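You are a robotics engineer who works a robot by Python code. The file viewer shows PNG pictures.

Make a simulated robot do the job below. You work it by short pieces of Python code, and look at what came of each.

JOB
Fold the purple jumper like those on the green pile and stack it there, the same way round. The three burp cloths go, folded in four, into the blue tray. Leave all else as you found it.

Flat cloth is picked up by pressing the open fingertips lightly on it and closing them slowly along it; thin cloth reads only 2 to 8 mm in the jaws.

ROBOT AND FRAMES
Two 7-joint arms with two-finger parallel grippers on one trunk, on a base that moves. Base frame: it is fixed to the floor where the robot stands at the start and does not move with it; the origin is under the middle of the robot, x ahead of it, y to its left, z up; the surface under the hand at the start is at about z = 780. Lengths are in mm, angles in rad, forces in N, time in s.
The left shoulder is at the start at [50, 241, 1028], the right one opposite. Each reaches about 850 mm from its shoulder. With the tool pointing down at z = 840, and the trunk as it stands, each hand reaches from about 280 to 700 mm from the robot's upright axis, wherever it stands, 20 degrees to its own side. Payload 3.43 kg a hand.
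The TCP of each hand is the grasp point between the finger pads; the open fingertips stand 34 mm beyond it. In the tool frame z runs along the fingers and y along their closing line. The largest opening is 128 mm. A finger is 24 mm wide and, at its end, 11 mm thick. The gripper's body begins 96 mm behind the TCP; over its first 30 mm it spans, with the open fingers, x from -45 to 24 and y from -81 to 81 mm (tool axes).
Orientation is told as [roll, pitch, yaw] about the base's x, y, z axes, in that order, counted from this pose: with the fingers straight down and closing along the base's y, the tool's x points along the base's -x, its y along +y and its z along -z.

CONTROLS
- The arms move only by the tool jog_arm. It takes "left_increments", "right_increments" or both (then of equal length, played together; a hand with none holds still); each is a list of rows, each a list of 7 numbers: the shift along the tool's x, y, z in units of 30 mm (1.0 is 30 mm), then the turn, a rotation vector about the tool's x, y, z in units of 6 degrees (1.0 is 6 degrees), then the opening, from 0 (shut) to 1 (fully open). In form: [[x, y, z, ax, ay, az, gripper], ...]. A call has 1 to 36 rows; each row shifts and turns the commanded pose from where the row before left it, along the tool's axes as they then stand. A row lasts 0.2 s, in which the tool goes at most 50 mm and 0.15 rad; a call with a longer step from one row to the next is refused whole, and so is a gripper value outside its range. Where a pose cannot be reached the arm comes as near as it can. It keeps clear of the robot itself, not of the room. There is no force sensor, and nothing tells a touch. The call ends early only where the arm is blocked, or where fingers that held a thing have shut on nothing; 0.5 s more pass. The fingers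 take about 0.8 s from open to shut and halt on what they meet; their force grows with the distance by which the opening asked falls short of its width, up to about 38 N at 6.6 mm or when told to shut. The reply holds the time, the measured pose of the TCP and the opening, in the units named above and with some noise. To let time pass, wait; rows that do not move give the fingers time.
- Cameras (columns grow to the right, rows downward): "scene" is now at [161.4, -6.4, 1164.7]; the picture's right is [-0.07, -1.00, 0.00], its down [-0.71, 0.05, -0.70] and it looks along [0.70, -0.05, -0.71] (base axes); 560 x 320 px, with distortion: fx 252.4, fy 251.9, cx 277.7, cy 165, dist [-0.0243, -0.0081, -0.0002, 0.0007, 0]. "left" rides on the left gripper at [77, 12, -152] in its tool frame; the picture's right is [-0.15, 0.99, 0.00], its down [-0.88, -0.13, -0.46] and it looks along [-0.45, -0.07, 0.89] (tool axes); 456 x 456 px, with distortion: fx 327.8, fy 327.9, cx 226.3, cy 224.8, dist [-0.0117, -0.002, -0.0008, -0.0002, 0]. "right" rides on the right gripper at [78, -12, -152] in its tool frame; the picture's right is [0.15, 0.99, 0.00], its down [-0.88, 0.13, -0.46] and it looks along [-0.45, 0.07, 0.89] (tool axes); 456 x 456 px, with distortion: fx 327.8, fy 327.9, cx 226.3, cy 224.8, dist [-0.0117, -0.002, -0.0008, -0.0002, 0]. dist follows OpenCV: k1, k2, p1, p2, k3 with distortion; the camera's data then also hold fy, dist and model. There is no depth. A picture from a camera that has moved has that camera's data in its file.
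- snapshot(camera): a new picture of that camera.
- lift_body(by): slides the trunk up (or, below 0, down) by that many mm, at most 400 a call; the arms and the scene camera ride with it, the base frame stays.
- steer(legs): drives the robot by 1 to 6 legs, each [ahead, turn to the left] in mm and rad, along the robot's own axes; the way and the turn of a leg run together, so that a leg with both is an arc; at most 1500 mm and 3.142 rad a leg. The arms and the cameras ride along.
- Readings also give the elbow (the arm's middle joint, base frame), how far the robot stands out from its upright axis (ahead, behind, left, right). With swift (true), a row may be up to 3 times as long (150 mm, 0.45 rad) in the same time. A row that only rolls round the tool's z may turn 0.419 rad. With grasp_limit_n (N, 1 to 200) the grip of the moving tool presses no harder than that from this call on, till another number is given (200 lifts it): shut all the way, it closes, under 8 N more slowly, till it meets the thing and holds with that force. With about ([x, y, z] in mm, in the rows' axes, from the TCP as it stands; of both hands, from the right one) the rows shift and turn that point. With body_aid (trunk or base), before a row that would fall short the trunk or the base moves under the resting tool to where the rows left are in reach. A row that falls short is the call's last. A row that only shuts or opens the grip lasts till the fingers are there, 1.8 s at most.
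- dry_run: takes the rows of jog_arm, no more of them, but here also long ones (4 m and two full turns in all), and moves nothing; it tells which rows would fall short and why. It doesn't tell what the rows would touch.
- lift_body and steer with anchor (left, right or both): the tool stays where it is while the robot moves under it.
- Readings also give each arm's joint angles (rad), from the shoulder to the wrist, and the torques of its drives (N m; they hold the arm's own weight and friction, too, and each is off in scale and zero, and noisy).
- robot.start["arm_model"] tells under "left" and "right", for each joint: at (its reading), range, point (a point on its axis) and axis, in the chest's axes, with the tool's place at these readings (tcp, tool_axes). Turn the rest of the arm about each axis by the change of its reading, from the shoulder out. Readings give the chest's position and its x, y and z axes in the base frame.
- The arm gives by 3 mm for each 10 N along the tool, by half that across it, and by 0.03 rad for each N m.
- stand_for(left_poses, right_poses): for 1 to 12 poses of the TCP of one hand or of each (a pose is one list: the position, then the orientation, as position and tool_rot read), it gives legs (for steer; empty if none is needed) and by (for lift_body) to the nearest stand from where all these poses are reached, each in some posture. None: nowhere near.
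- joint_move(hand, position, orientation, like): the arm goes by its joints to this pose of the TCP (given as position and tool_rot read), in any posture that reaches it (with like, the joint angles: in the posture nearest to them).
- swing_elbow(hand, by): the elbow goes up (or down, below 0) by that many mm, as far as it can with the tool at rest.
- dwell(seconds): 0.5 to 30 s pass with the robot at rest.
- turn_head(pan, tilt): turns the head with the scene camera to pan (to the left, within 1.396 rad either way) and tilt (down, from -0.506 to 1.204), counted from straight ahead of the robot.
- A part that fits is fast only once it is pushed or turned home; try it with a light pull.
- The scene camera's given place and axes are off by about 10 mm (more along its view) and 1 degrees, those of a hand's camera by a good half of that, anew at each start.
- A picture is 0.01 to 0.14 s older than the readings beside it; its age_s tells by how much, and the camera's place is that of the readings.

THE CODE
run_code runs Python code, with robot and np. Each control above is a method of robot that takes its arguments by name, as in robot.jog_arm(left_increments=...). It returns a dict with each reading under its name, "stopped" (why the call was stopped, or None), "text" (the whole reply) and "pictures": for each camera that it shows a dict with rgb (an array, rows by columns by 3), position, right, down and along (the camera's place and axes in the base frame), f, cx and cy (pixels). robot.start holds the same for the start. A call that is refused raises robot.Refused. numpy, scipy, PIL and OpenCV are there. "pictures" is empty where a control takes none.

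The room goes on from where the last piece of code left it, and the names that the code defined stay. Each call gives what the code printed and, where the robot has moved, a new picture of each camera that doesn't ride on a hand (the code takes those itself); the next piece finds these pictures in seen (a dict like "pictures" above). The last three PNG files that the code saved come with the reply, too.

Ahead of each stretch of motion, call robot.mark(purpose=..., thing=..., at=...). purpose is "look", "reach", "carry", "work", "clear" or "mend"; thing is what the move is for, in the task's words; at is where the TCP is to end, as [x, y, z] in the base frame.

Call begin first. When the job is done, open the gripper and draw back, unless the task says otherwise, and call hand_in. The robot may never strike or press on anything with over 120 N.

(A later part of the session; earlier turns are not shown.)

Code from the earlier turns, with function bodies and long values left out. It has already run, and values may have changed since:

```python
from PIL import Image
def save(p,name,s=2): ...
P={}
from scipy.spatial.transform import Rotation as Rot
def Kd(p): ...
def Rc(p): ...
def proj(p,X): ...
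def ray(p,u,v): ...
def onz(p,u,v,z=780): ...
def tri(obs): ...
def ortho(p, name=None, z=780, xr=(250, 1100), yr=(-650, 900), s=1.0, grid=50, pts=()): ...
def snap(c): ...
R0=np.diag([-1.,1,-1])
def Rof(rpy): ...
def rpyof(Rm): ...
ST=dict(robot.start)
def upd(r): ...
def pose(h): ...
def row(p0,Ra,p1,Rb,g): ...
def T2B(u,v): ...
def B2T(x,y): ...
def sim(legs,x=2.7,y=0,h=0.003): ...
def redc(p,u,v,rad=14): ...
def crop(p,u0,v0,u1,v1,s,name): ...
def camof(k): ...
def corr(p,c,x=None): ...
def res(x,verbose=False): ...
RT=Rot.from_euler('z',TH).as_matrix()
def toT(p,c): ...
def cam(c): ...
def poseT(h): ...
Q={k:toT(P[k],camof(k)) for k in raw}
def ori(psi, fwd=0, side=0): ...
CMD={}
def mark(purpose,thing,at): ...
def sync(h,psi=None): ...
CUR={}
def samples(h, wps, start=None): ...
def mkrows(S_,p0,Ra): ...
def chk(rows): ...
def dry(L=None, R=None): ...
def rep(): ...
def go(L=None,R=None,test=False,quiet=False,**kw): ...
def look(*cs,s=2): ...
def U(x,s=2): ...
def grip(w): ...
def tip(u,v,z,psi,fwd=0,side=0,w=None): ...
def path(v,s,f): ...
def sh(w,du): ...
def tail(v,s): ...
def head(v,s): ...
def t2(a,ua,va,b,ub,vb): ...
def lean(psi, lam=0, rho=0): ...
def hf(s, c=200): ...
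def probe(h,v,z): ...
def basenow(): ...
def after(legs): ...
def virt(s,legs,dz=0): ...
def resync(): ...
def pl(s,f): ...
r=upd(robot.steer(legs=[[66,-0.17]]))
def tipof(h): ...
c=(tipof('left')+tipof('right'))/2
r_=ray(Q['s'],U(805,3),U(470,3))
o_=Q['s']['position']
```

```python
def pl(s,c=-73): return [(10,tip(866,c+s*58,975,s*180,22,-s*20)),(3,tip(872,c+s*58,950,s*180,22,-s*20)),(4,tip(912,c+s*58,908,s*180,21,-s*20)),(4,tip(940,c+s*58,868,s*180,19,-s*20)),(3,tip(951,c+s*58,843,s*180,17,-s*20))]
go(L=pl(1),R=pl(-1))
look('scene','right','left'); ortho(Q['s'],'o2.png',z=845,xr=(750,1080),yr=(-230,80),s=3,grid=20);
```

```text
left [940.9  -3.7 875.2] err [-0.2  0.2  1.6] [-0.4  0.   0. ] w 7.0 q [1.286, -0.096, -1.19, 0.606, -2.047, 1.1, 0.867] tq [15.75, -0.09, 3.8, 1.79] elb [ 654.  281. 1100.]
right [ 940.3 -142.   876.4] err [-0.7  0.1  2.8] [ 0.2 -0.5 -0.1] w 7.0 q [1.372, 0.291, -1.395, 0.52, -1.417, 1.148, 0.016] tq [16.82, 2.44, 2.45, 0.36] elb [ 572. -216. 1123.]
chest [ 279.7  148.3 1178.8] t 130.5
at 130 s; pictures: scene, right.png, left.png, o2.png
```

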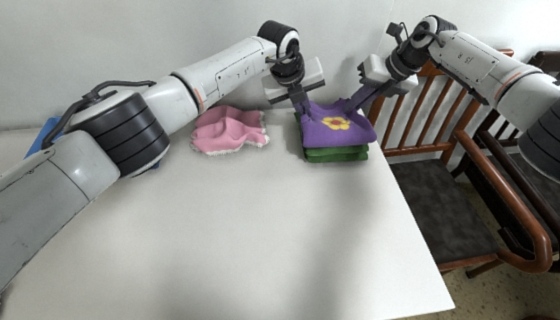

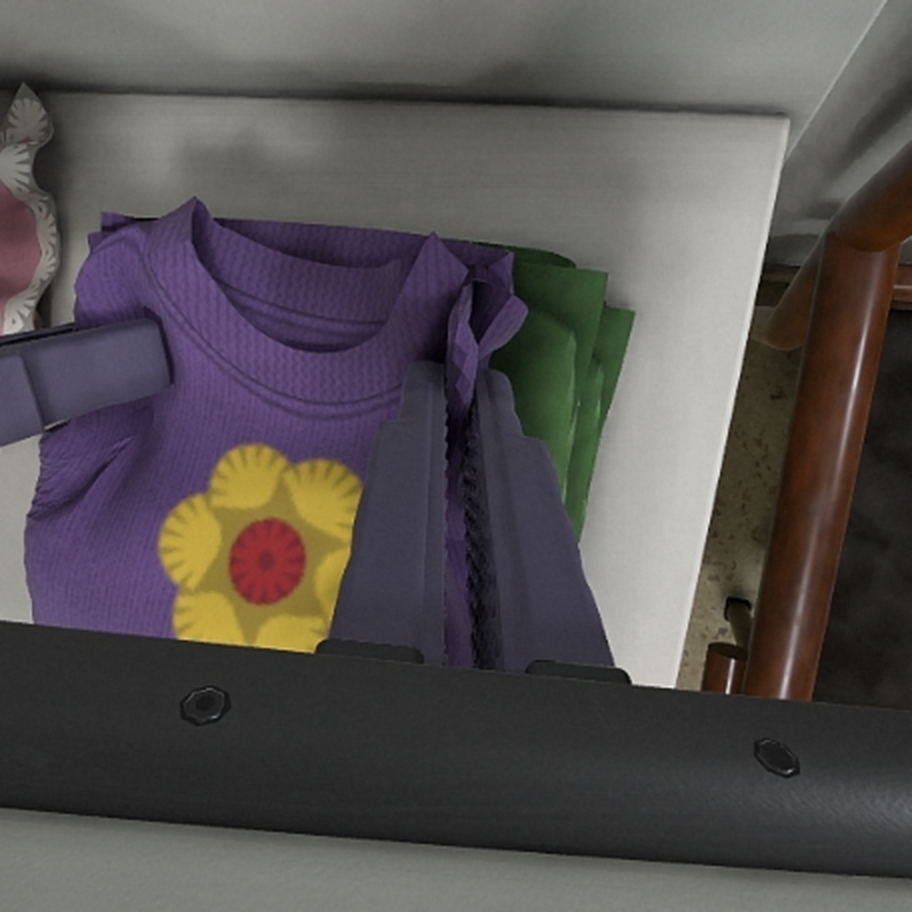

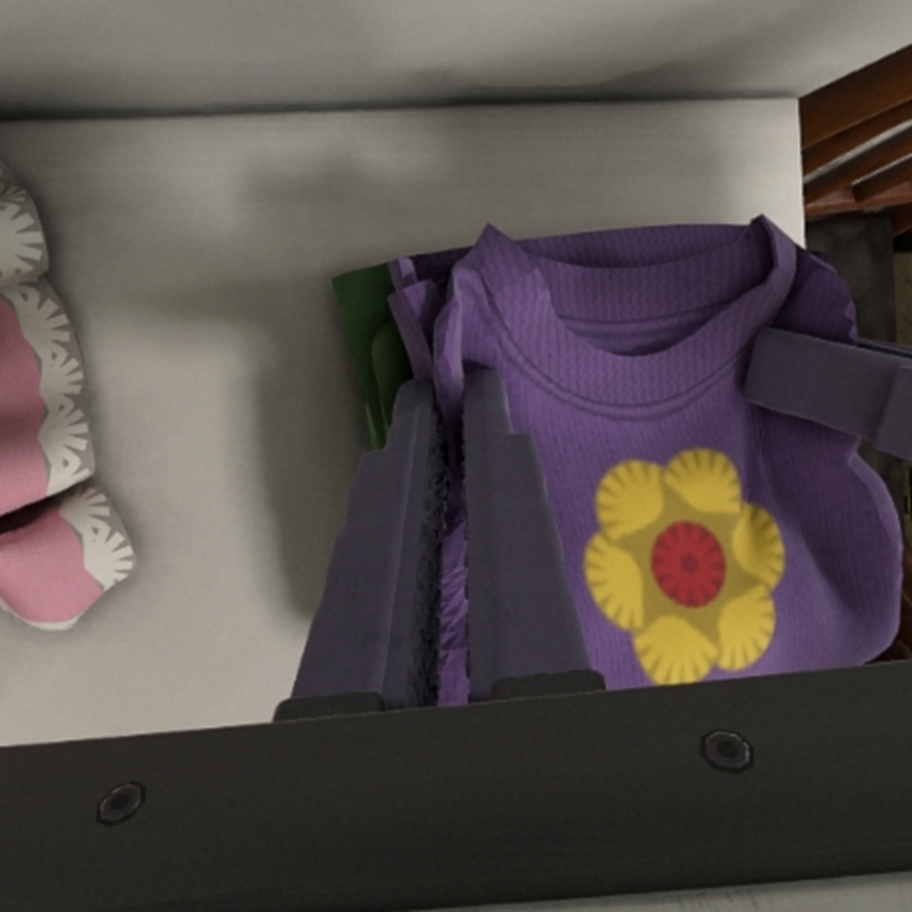

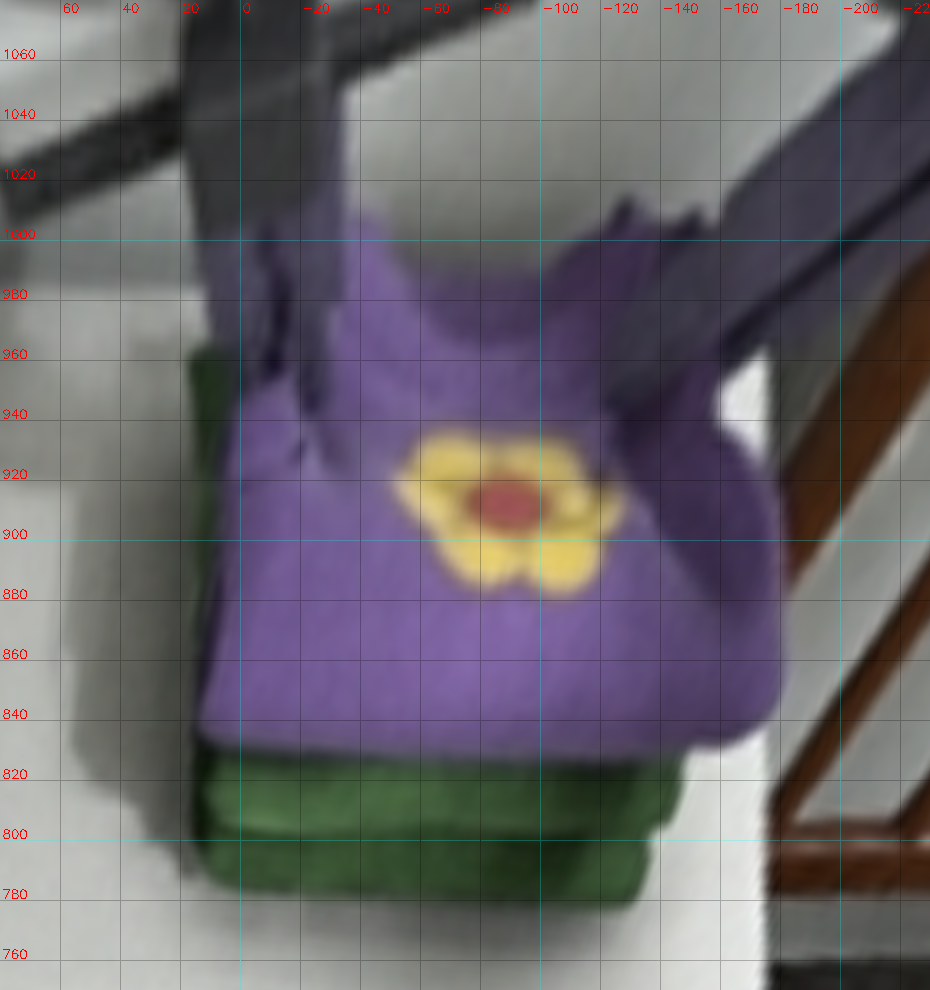

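```python
mark('clear','the purple jumper on the green pile',tip(890,40,930,180,15,-15)[:3])
def rel(s,c=-73): return [(3,tip(951,c+s*66,851,s*180,17,-s*20,24)),(4,tip(950,c+s*86,858,s*180,17,-s*20,26)),(4,tip(935,c+s*100,900,s*180,17,-s*18,34))]
go(L=rel(1),R=rel(-1))
look('scene','right','left'); ortho(Q['s'],'o2.png',z=850,xr=(750,1080),yr=(-230,80),s=3,grid=20);
```

```text
left [923.7  36.9 931.2] err [-1.4 -0.1  0.3] [-0.3 -0.2  0.1] w 34.0 q [1.323, 0.112, -1.194, 0.995, -2.051, 1.288, 1.028] tq [16.93, 0.76, 6.09, 1.61] elb [ 671.  343. 1109.]
right [ 924.6 -182.3  931.8] err [-0.4  0.7  0.9] [ 0.   0.  -0.2] w 34.2 q [1.461, 0.438, -1.407, 0.696, -1.436, 1.248, 0.087] tq [18.65, 2.44, 4.34, 0.25] elb [ 555. -257. 1150.]
chest [ 280.6  148.  1178.7] t 133.8
at 134 s; pictures: scene, right.png, left.png, o2.png
```

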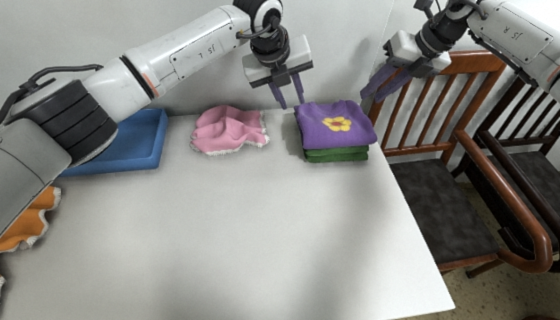

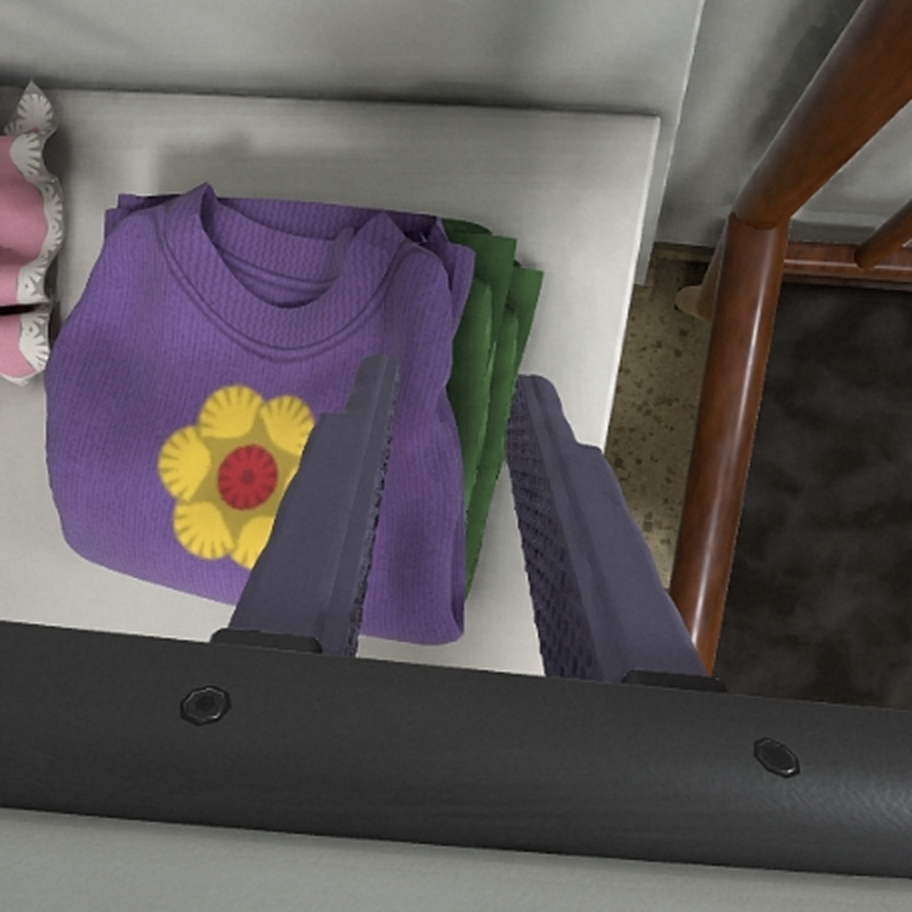

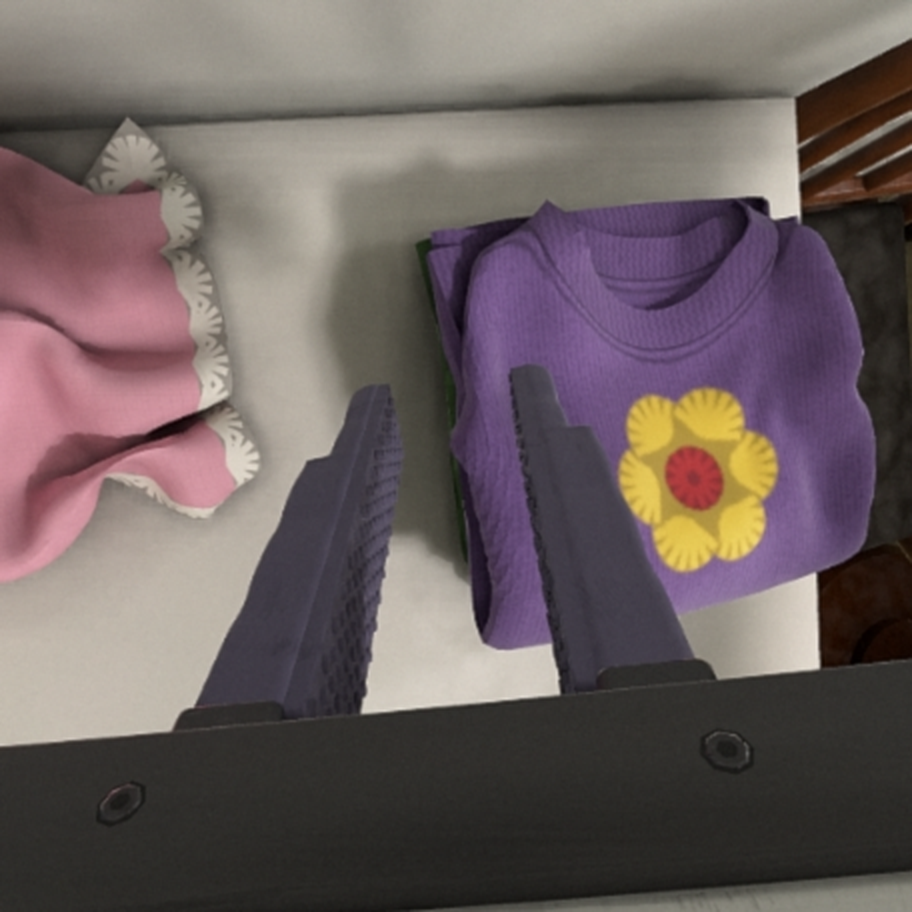

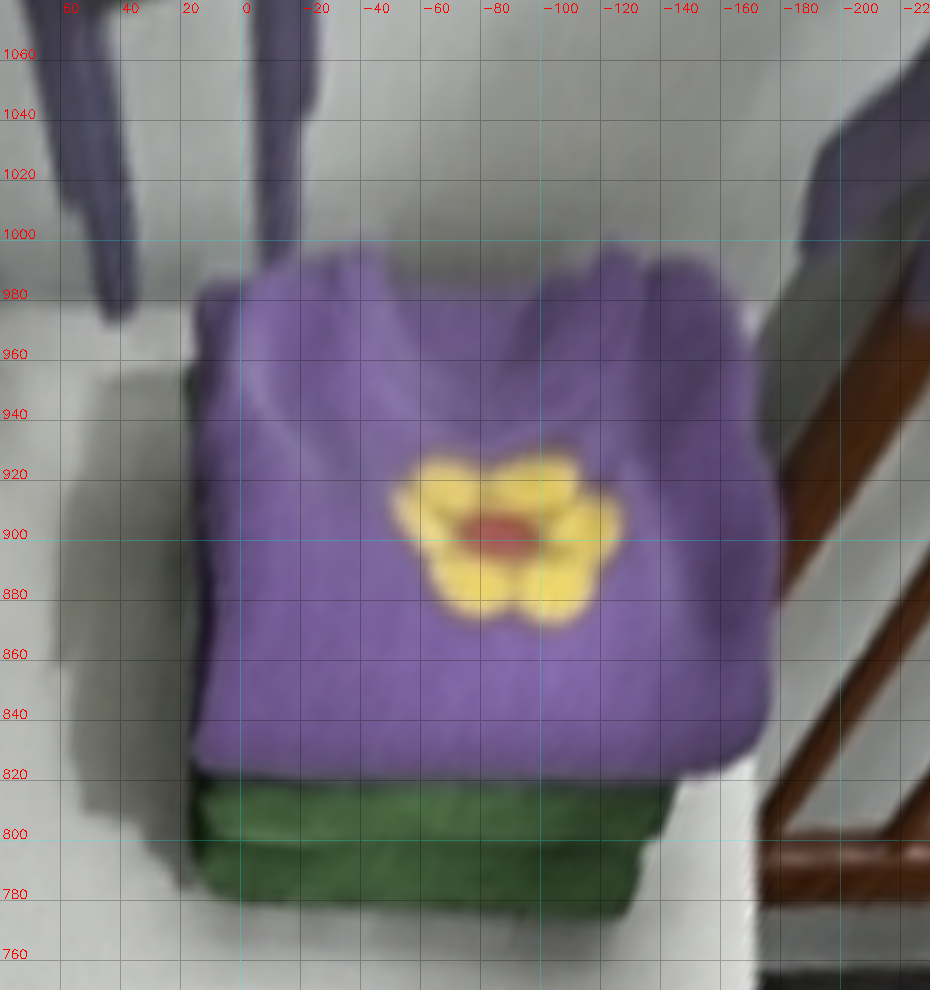

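```python
print(tri([(Q['l'],*redc(Q['l'],347,239,25)),(Q['r'],*redc(Q['r'],124,239,25))]))
t2('l',690,352,'r',272,352)
t2('l',549,203,'r',206,186); t2('l',432,230,'r',120,196); t2('l',490,648,'r',66,545); t2('l',862,548,'r',458,640)
t2('l',128,118,'r',30,82); t2('l',208,517,'r',28,384)
crop(Q['s'],180,80,390,180,8,'a.png')
ortho(Q['s'],'o2.png',z=795,xr=(820,1100),yr=(60,360),s=3.5,grid=20);
```

```text
(array([888.50225887, -81.79366691, 865.99703176]), [array([0.4, 1.8]), array([ 0.4, -1.8])])
[939.6 -86.4 862.7] [array([0.2, 1.4]), array([ 0.2, -1.4])]
[1004.1  -39.2  846.5] [array([0.1, 2.2]), array([-0.1, -2. ])]
[998.2   8.2 842.2] [array([0.3, 2.8]), array([-0.2, -2.5])]
[837.   12.4 861.4] [array([0.2, 1. ]), array([ 0.3, -0.8])]
[ 836.1 -176.2  857.2] [array([0.2, 0.5]), array([ 0.1, -0.6])]
[1060.3  113.3  795. ] [array([0.4, 1.9]), array([-0.3, -1.4])]
[895.  113.7 791.2] [array([0.2, 1.1]), array([ 0.2, -0.8])]
at 134 s; pictures: a.png, o2.png
```

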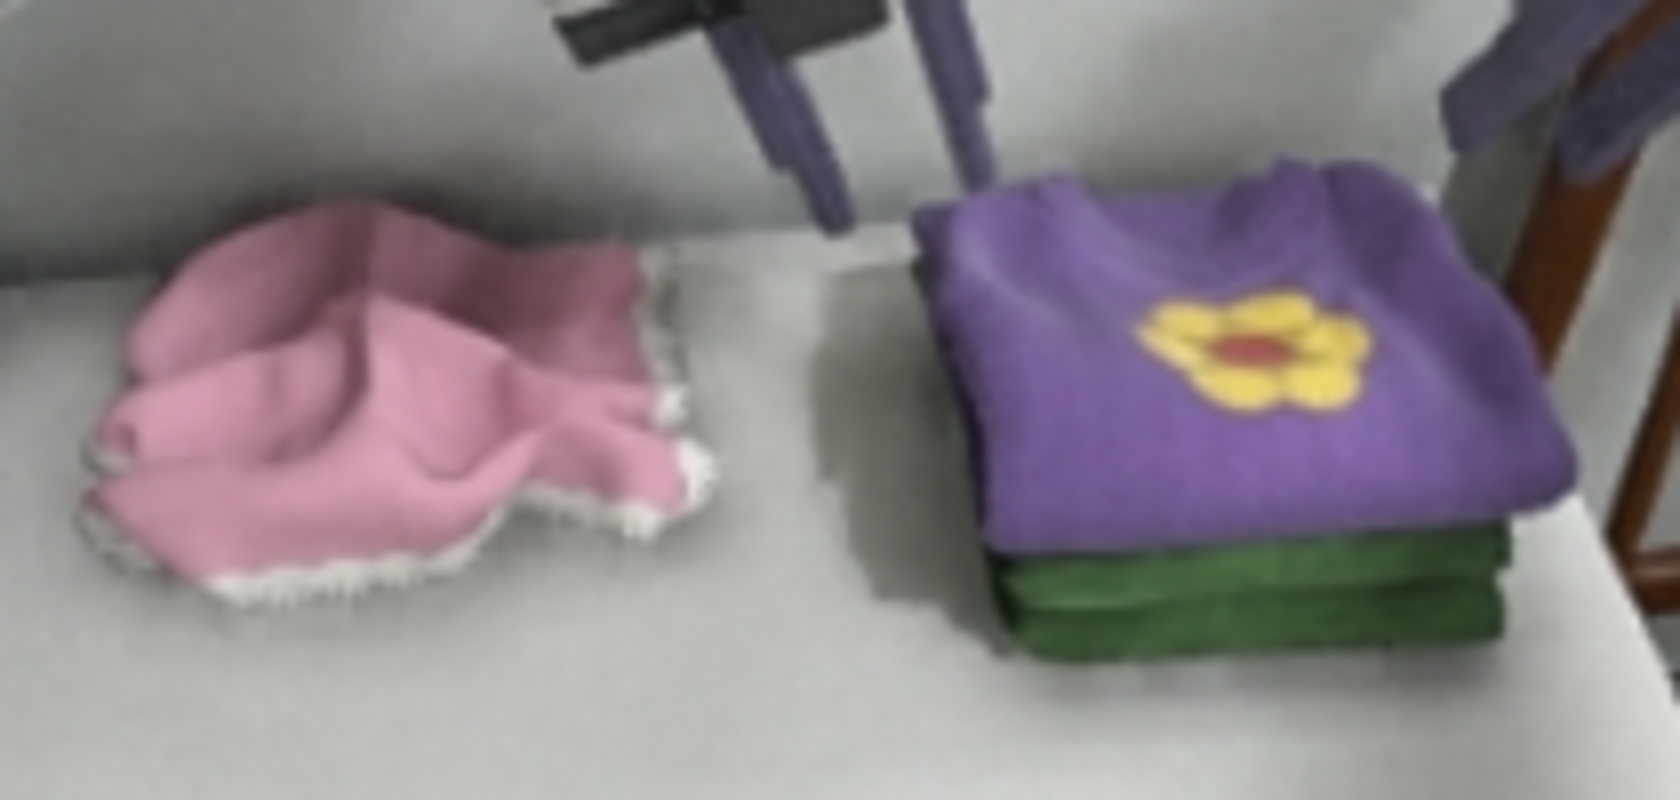

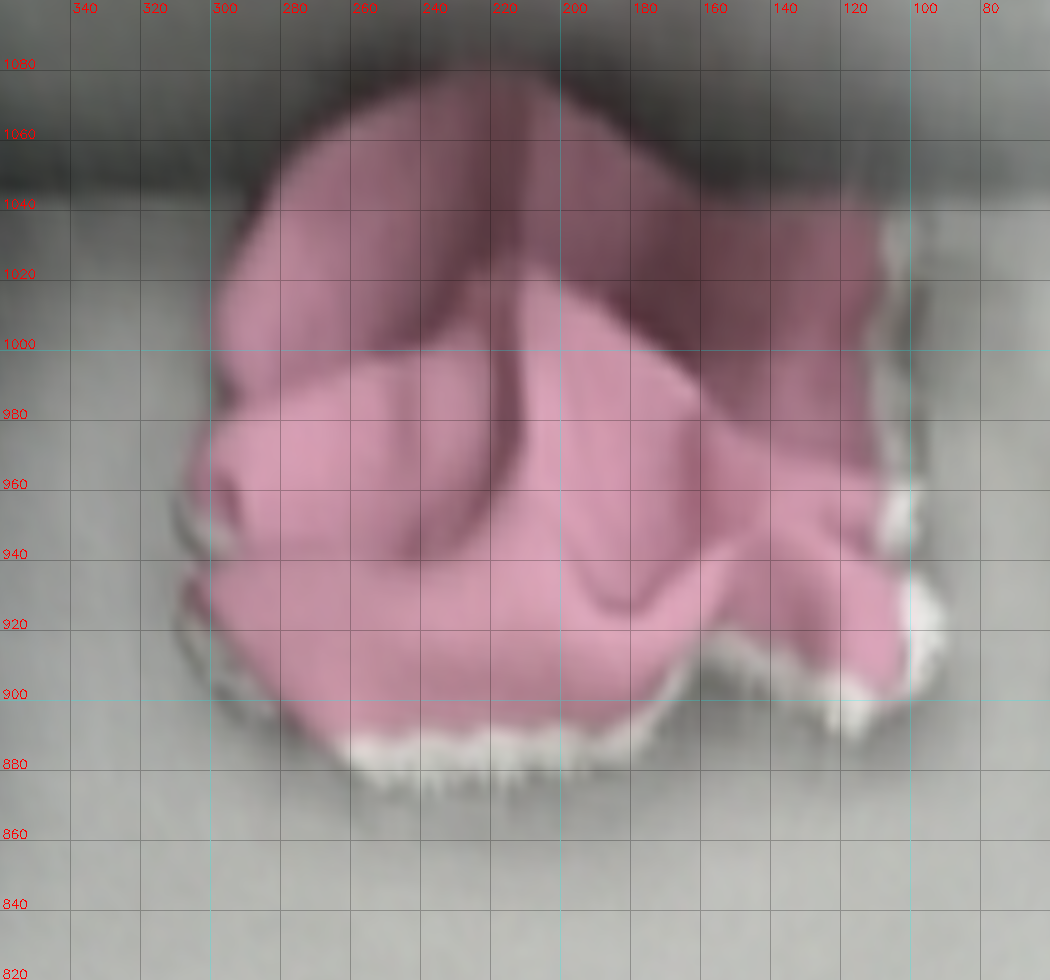

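```python
legs=[[0,0.166]]
tl=tip(875,290,865,0,18,-5,40); tr=tip(875,105,865,0,18,5,40)
vl,vr=virt(tl,legs),virt(tr,legs); print(np.round(vl),np.round(vr))
mark('reach','two corners of the pink burp cloth',tl[:3])
go(L=[(13,[880,130,950,90,17,-12,40]),(14,vl)],R=[(13,[870,-130,960,-95,17,10,40]),(14,vr)],quiet=True)
r=upd(robot.steer(legs=legs)); print(r['stopped']); resync(); rep()
look('scene','right','left')
```

```text
[880. 194. 897. -10.  17.  -8.  40.] [849.   6. 897. -10.  19.   2.  40.]
None
left [863.6 290.6 897.7] err [0. 0. 0.] [0. 0. 0.] w 40.0 q [1.45, 0.581, -1.574, 1.522, -1.885, 1.244, -2.138] tq [15.45, 1.15, 7.36, -0.51] elb [ 600.  542. 1145.]
right [863.7 101.3 897.7] err [0. 0. 0.] [0. 0. 0.] w 40.2 q [1.532, 0.309, -1.696, 1.381, -1.834, 1.213, -1.988] tq [16.34, 2.38, 6.45, -0.56] elb [ 632. -169. 1164.]
chest [ 280.7  147.4 1178.1] t 141.0
at 141 s; pictures: scene, scene.png, right.png, left.png
```

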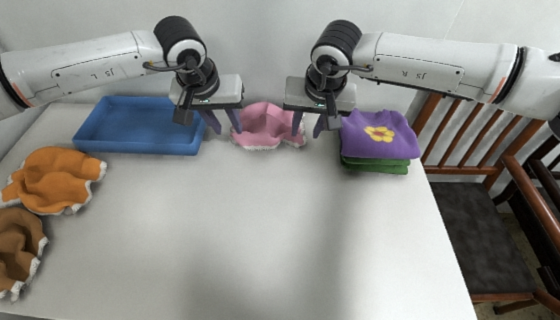

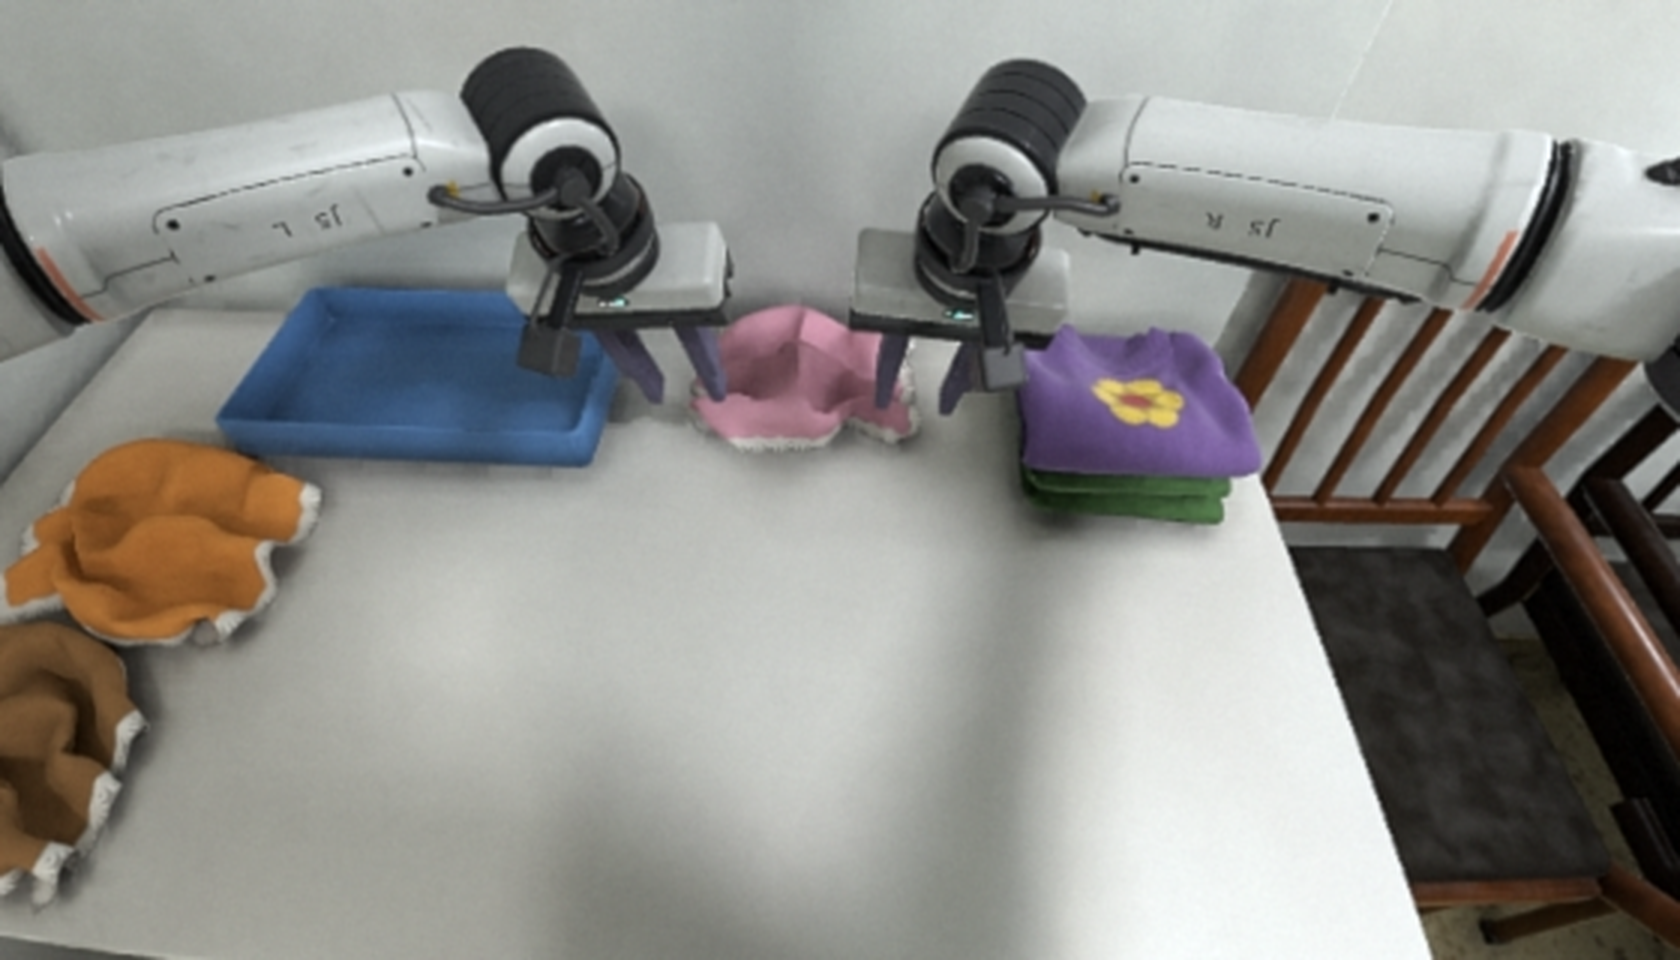

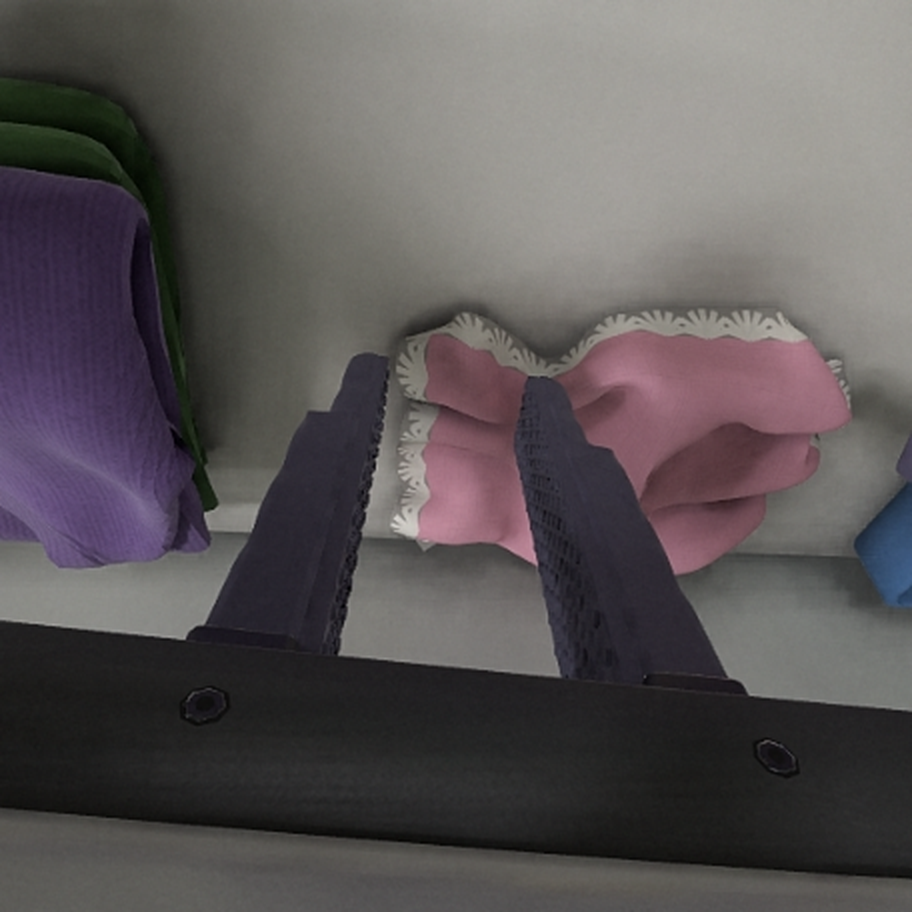

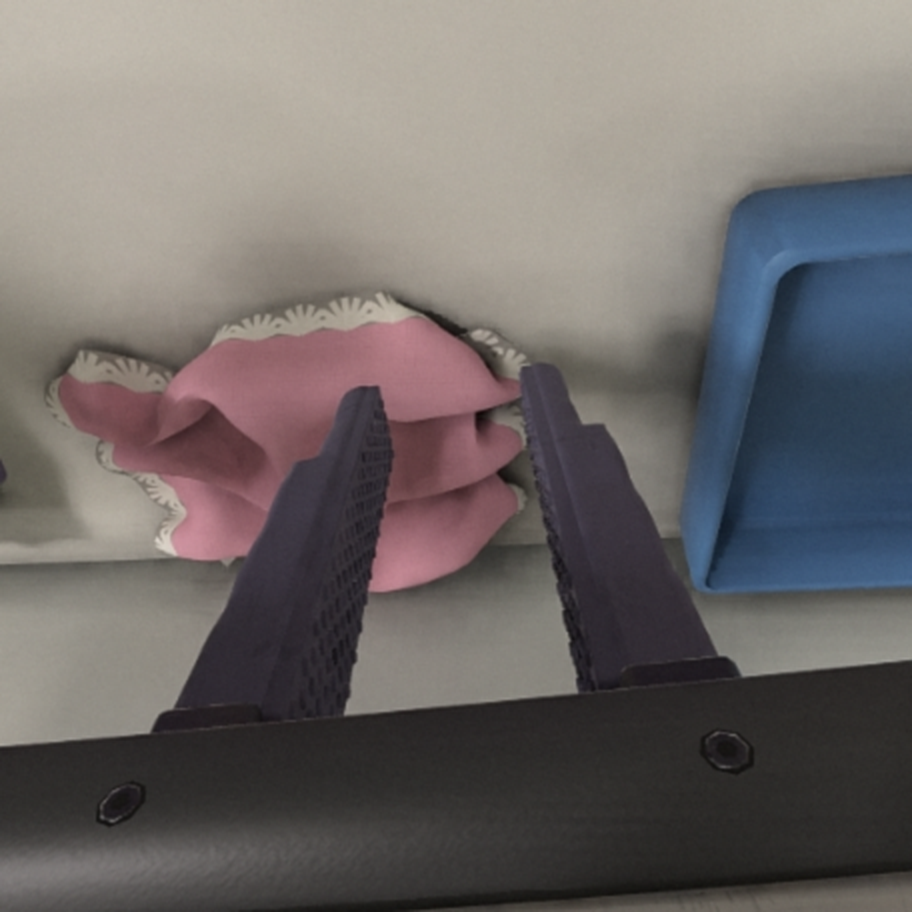

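```python
def zoom(p,u0,v0,u1,v1,s,name,rot=False):
    im=Image.fromarray(p['rgb'][v0:v1,u0:u1]).resize(((u1-u0)*s,(v1-v0)*s),Image.LANCZOS)
    (im.rotate(180) if rot else im).save(name)
a=ortho(Q['l'],None,z=790,xr=(860,980),yr=(220,340),s=6,grid=20); b=ortho(Q['left1'],None,z=790,xr=(860,980),yr=(220,340),s=6,grid=20)
Image.fromarray(np.hstack([a,b])).save('a.png')
a=ortho(Q['r'],None,z=790,xr=(860,980),yr=(70,190),s=6,grid=20); b=ortho(Q['l'],None,z=790,xr=(860,980),yr=(70,190),s=6,grid=20)
Image.fromarray(np.hstack([a,b])).save('b.png')
t2('l',388,293,'r',783,312); t2('l',80,351,'r',465,312); t2('l',225,328,'r',622,315)
```

```text
[882.5 255.3 782.9] [array([0. , 0.2]), array([ 0. , -0.2])]
[892.4 115.  789.6] [array([-0., -0.]), array([-0.,  0.])]
[889.7 182.8 786. ] [array([-0. , -0.2]), array([-0. ,  0.2])]
at 141 s; pictures: a.png, b.png
```

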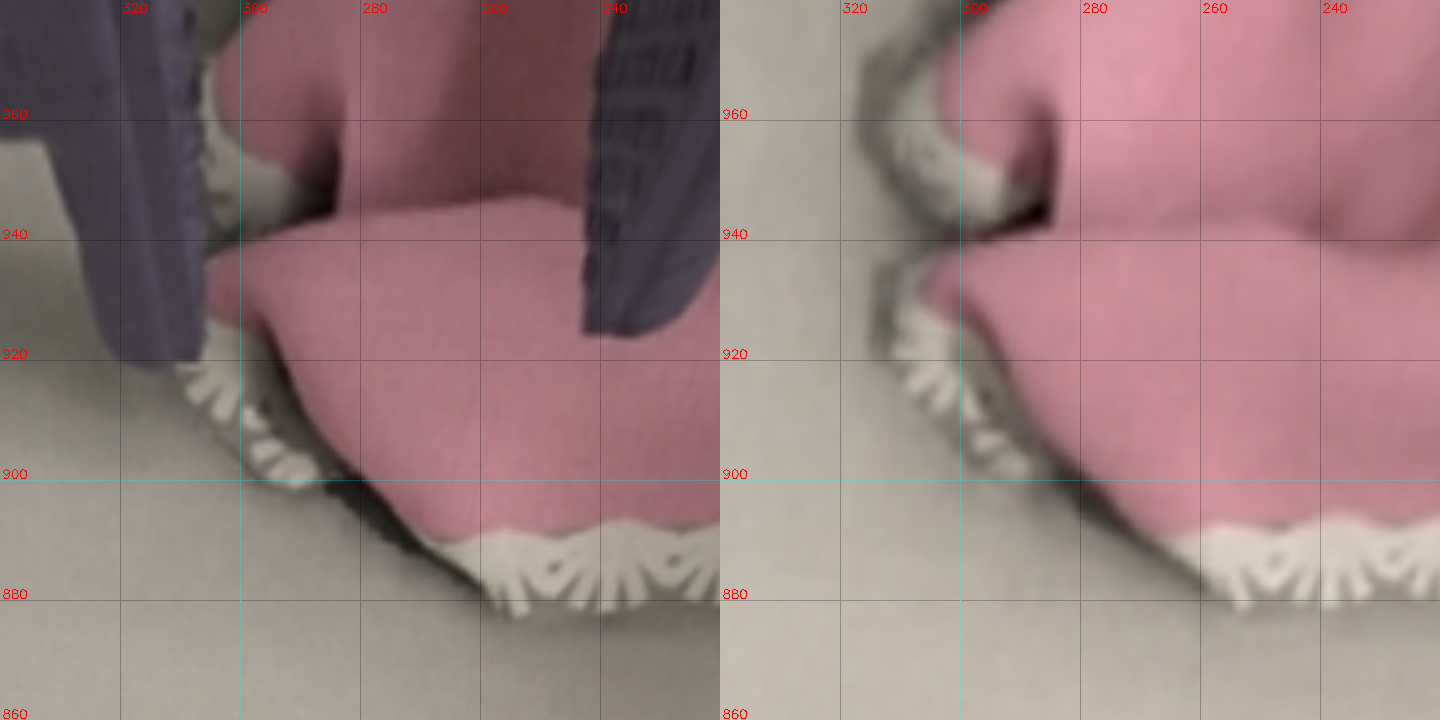

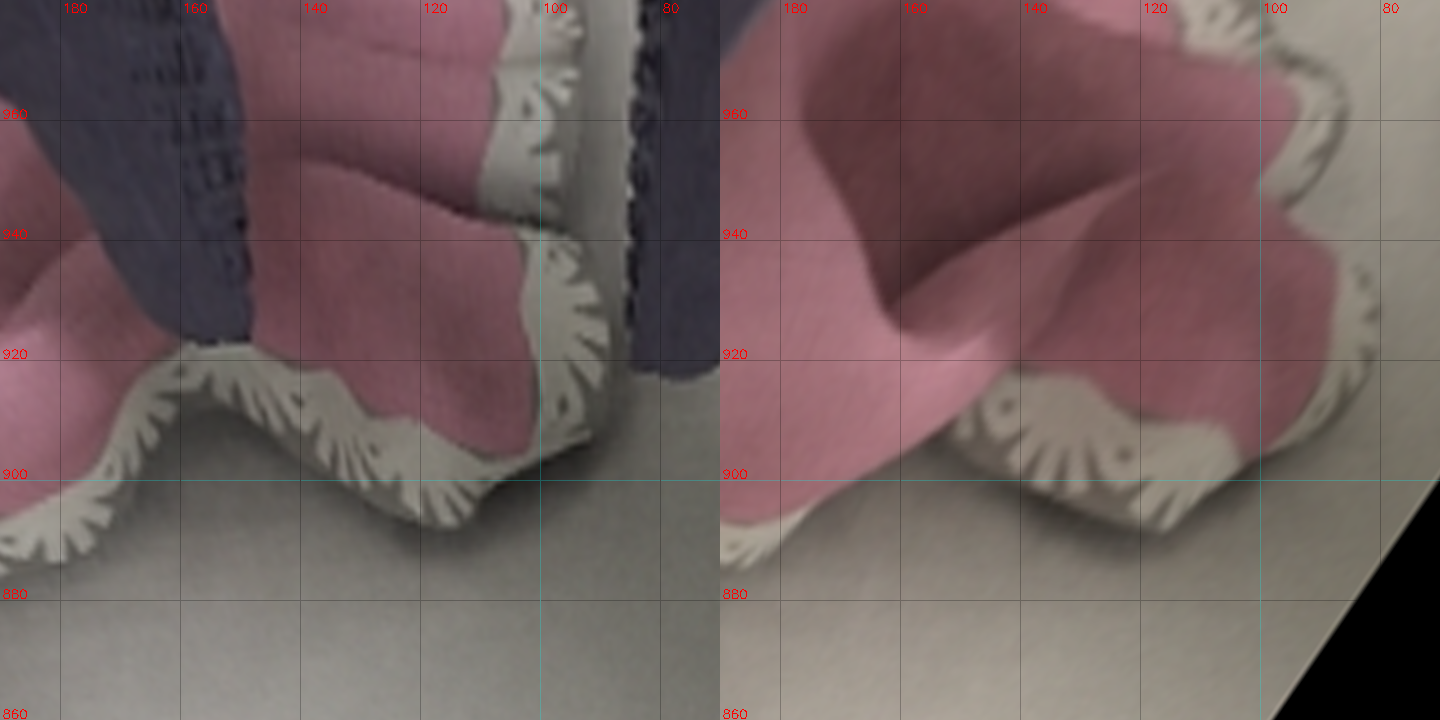

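```python
def zt(f,sd,w): return 782.2+12*abs(np.sin(np.radians(f)))+(w/2+8)*abs(np.sin(np.radians(sd)))
go(L=[(5,tip(890,258,825,0,14,-10,38)),(3,tip(894,256,zt(14,10,38),0,14,-10,38))],R=[(5,tip(903,107,825,0,16,10,44)),(3,tip(908,107,zt(16,10,44),0,16,10,44))])
go(L=[(6,tip(894,254,zt(14,10,3),0,14,-10,0))],R=[(6,tip(908,110,zt(16,10,3),0,16,10,0))])
mark('work','spread the pink burp cloth',tip(760,290,1000,90,10,-10)[:3])
go(L=[(4,tip(880,262,835,12,14,-12))],R=[(4,tip(890,102,835,-12,16,12))])
look('scene','right','left')
```

```text
left [886.1 262.5 822.3] err [0.3 0.7 0. ] [ 0.2 -0.   0.1] w 37.0 q [1.314, 0.435, -1.571, 1.225, -1.824, 1.101, -2.288] tq [16.31, 2.1, 7.01, 0.15] elb [ 611.  501. 1105.]
right [899.8 100.7 822.8] err [ 1.2 -0.6 -0.1] [ 0.1 -0.1  0.1] w 43.2 q [1.372, 0.241, -1.679, 1.082, -1.789, 1.031, -2.21] tq [17.15, 2.02, 5.6, -0.09] elb [ 630. -148. 1116.]
chest [ 280.7  148.  1178.1] t 143.7
left [886.  260.7 820.7] err [0.3 1.  1.5] [-0.  -0.2  0.1] w 2.5 q [1.311, 0.431, -1.571, 1.223, -1.827, 1.094, -2.285] tq [14.39, 2.7, 5.71, -0.02] elb [ 611.  500. 1103.]
right [898.9 103.5 820.1] err [ 0.2 -0.9  0.8] [ 0.2 -0.2  0.1] w 3.0 q [1.367, 0.234, -1.681, 1.079, -1.792, 1.026, -2.206] tq [16.15, 2.4, 4.8, -0.12] elb [ 630. -146. 1114.]
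chest [ 280.3  147.9 1178.1] t 147.9
left [871.5 267.2 868.2] err [-0.2 -1.6  0.9] [-0.7 -0.2 -0.3] w 2.5 q [1.358, 0.532, -1.513, 1.381, -1.787, 1.157, -2.049] tq [15.09, 5.8, 5.75, -1.2] elb [ 602.  529. 1120.]
right [879.4  98.2 867.3] err [-1.2  3.   0.3] [0.5 0.  0.3] w 3.0 q [1.429, 0.347, -1.637, 1.281, -1.778, 1.089, -1.927] tq [16.97, 6.19, 5.35, -2.54] elb [ 625. -180. 1135.]
chest [ 280.4  148.1 1178.1] t 149.1
at 150 s; pictures: scene, scene.png, right.png, left.png
```

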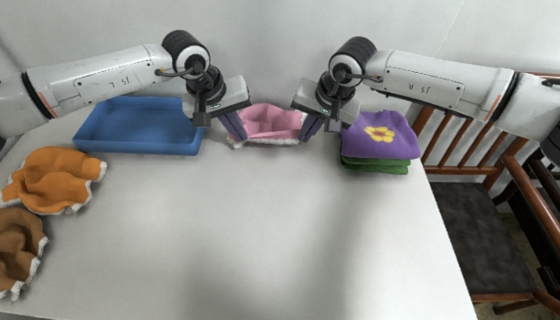

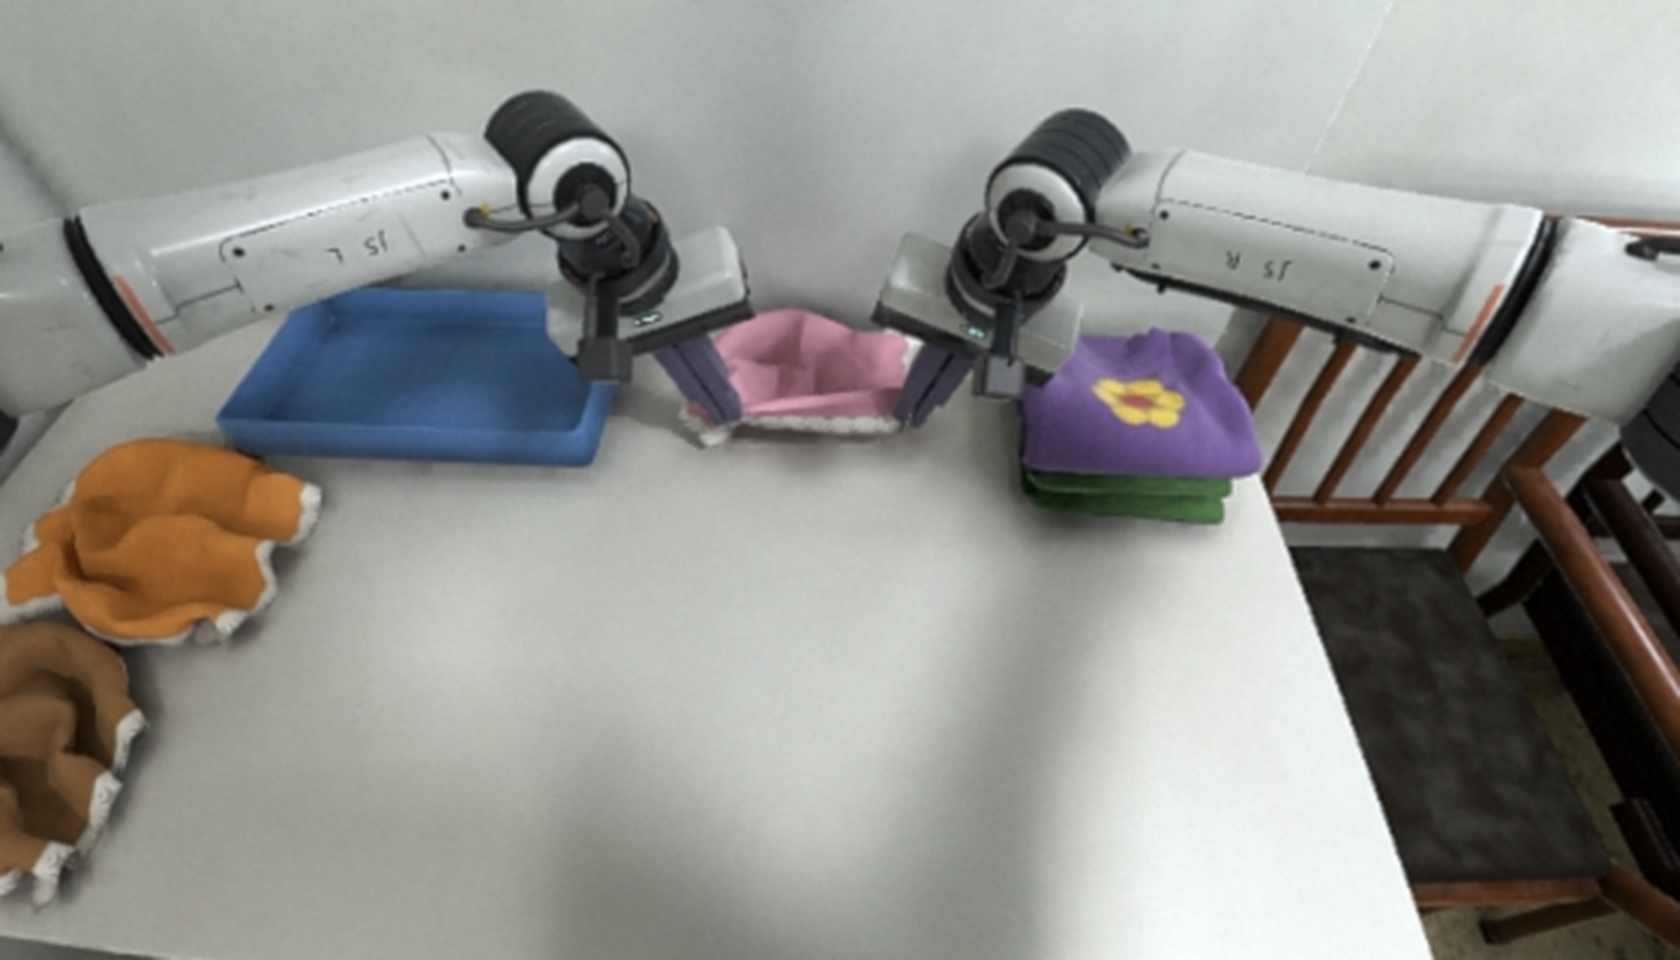

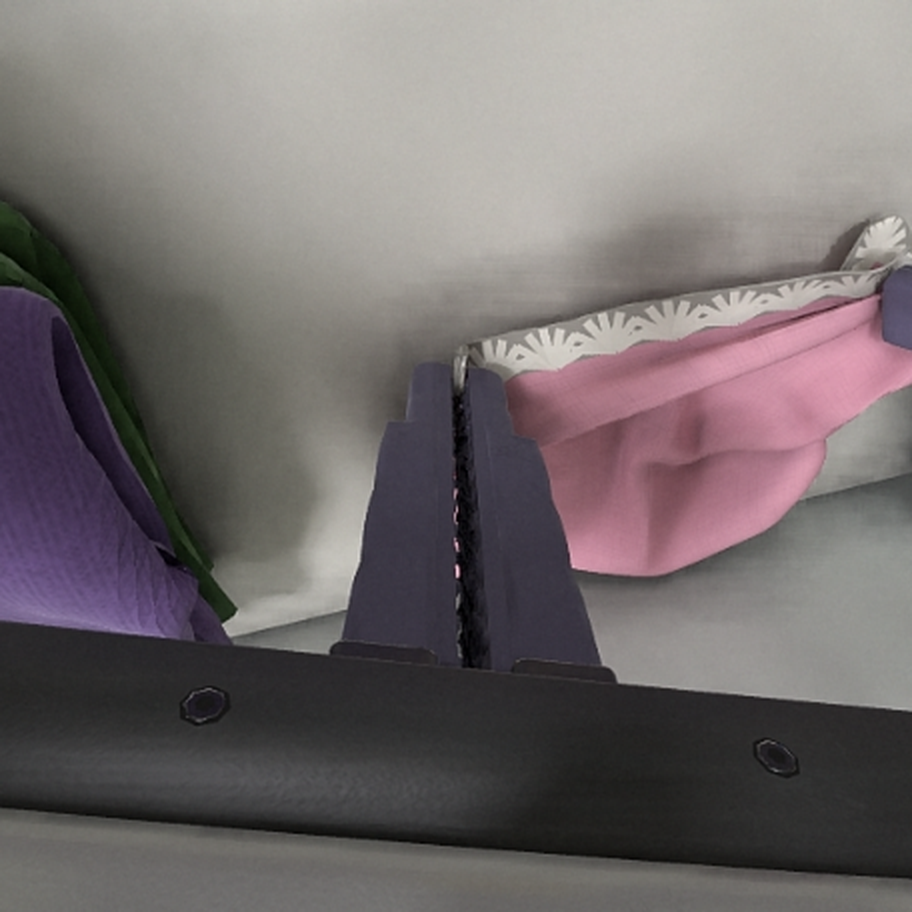

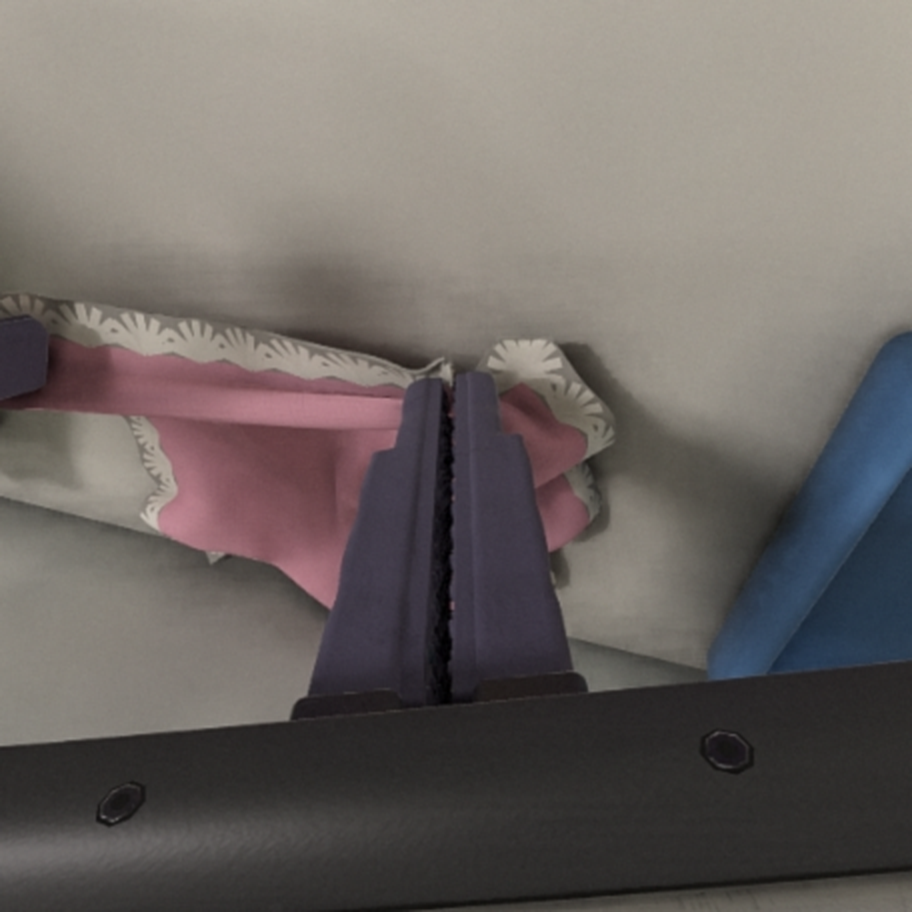

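```python
go(L=[(3,tip(868,258,865,14,14,-14)),(12,tip(800,258,1075,20,14,-16))],R=[(3,tip(875,107,865,-14,16,14)),(12,tip(800,107,1075,-20,14,16))])
look('scene','right','left')
```

```text
left [ 791.8  267.8 1107.3] err [0.1 0.7 0.6] [ 0.   0.2 -0. ] w 2.5 q [1.709, 0.67, -1.276, 1.689, -1.491, 1.573, -1.707] tq [14.02, 2.27, 6.27, -2.06] elb [ 583.  567. 1219.]
right [ 790.8   98.5 1106.7] err [-1.   0.6 -0. ] [0.2 0.1 0.4] w 3.0 q [1.785, 0.496, -1.384, 1.623, -1.477, 1.492, -1.6] tq [15.08, 3.19, 6.05, -2.67] elb [ 605. -224. 1242.]
chest [ 280.7  148.  1178. ] t 153.3
at 155 s; pictures: scene, scene.png, right.png, left.png
```

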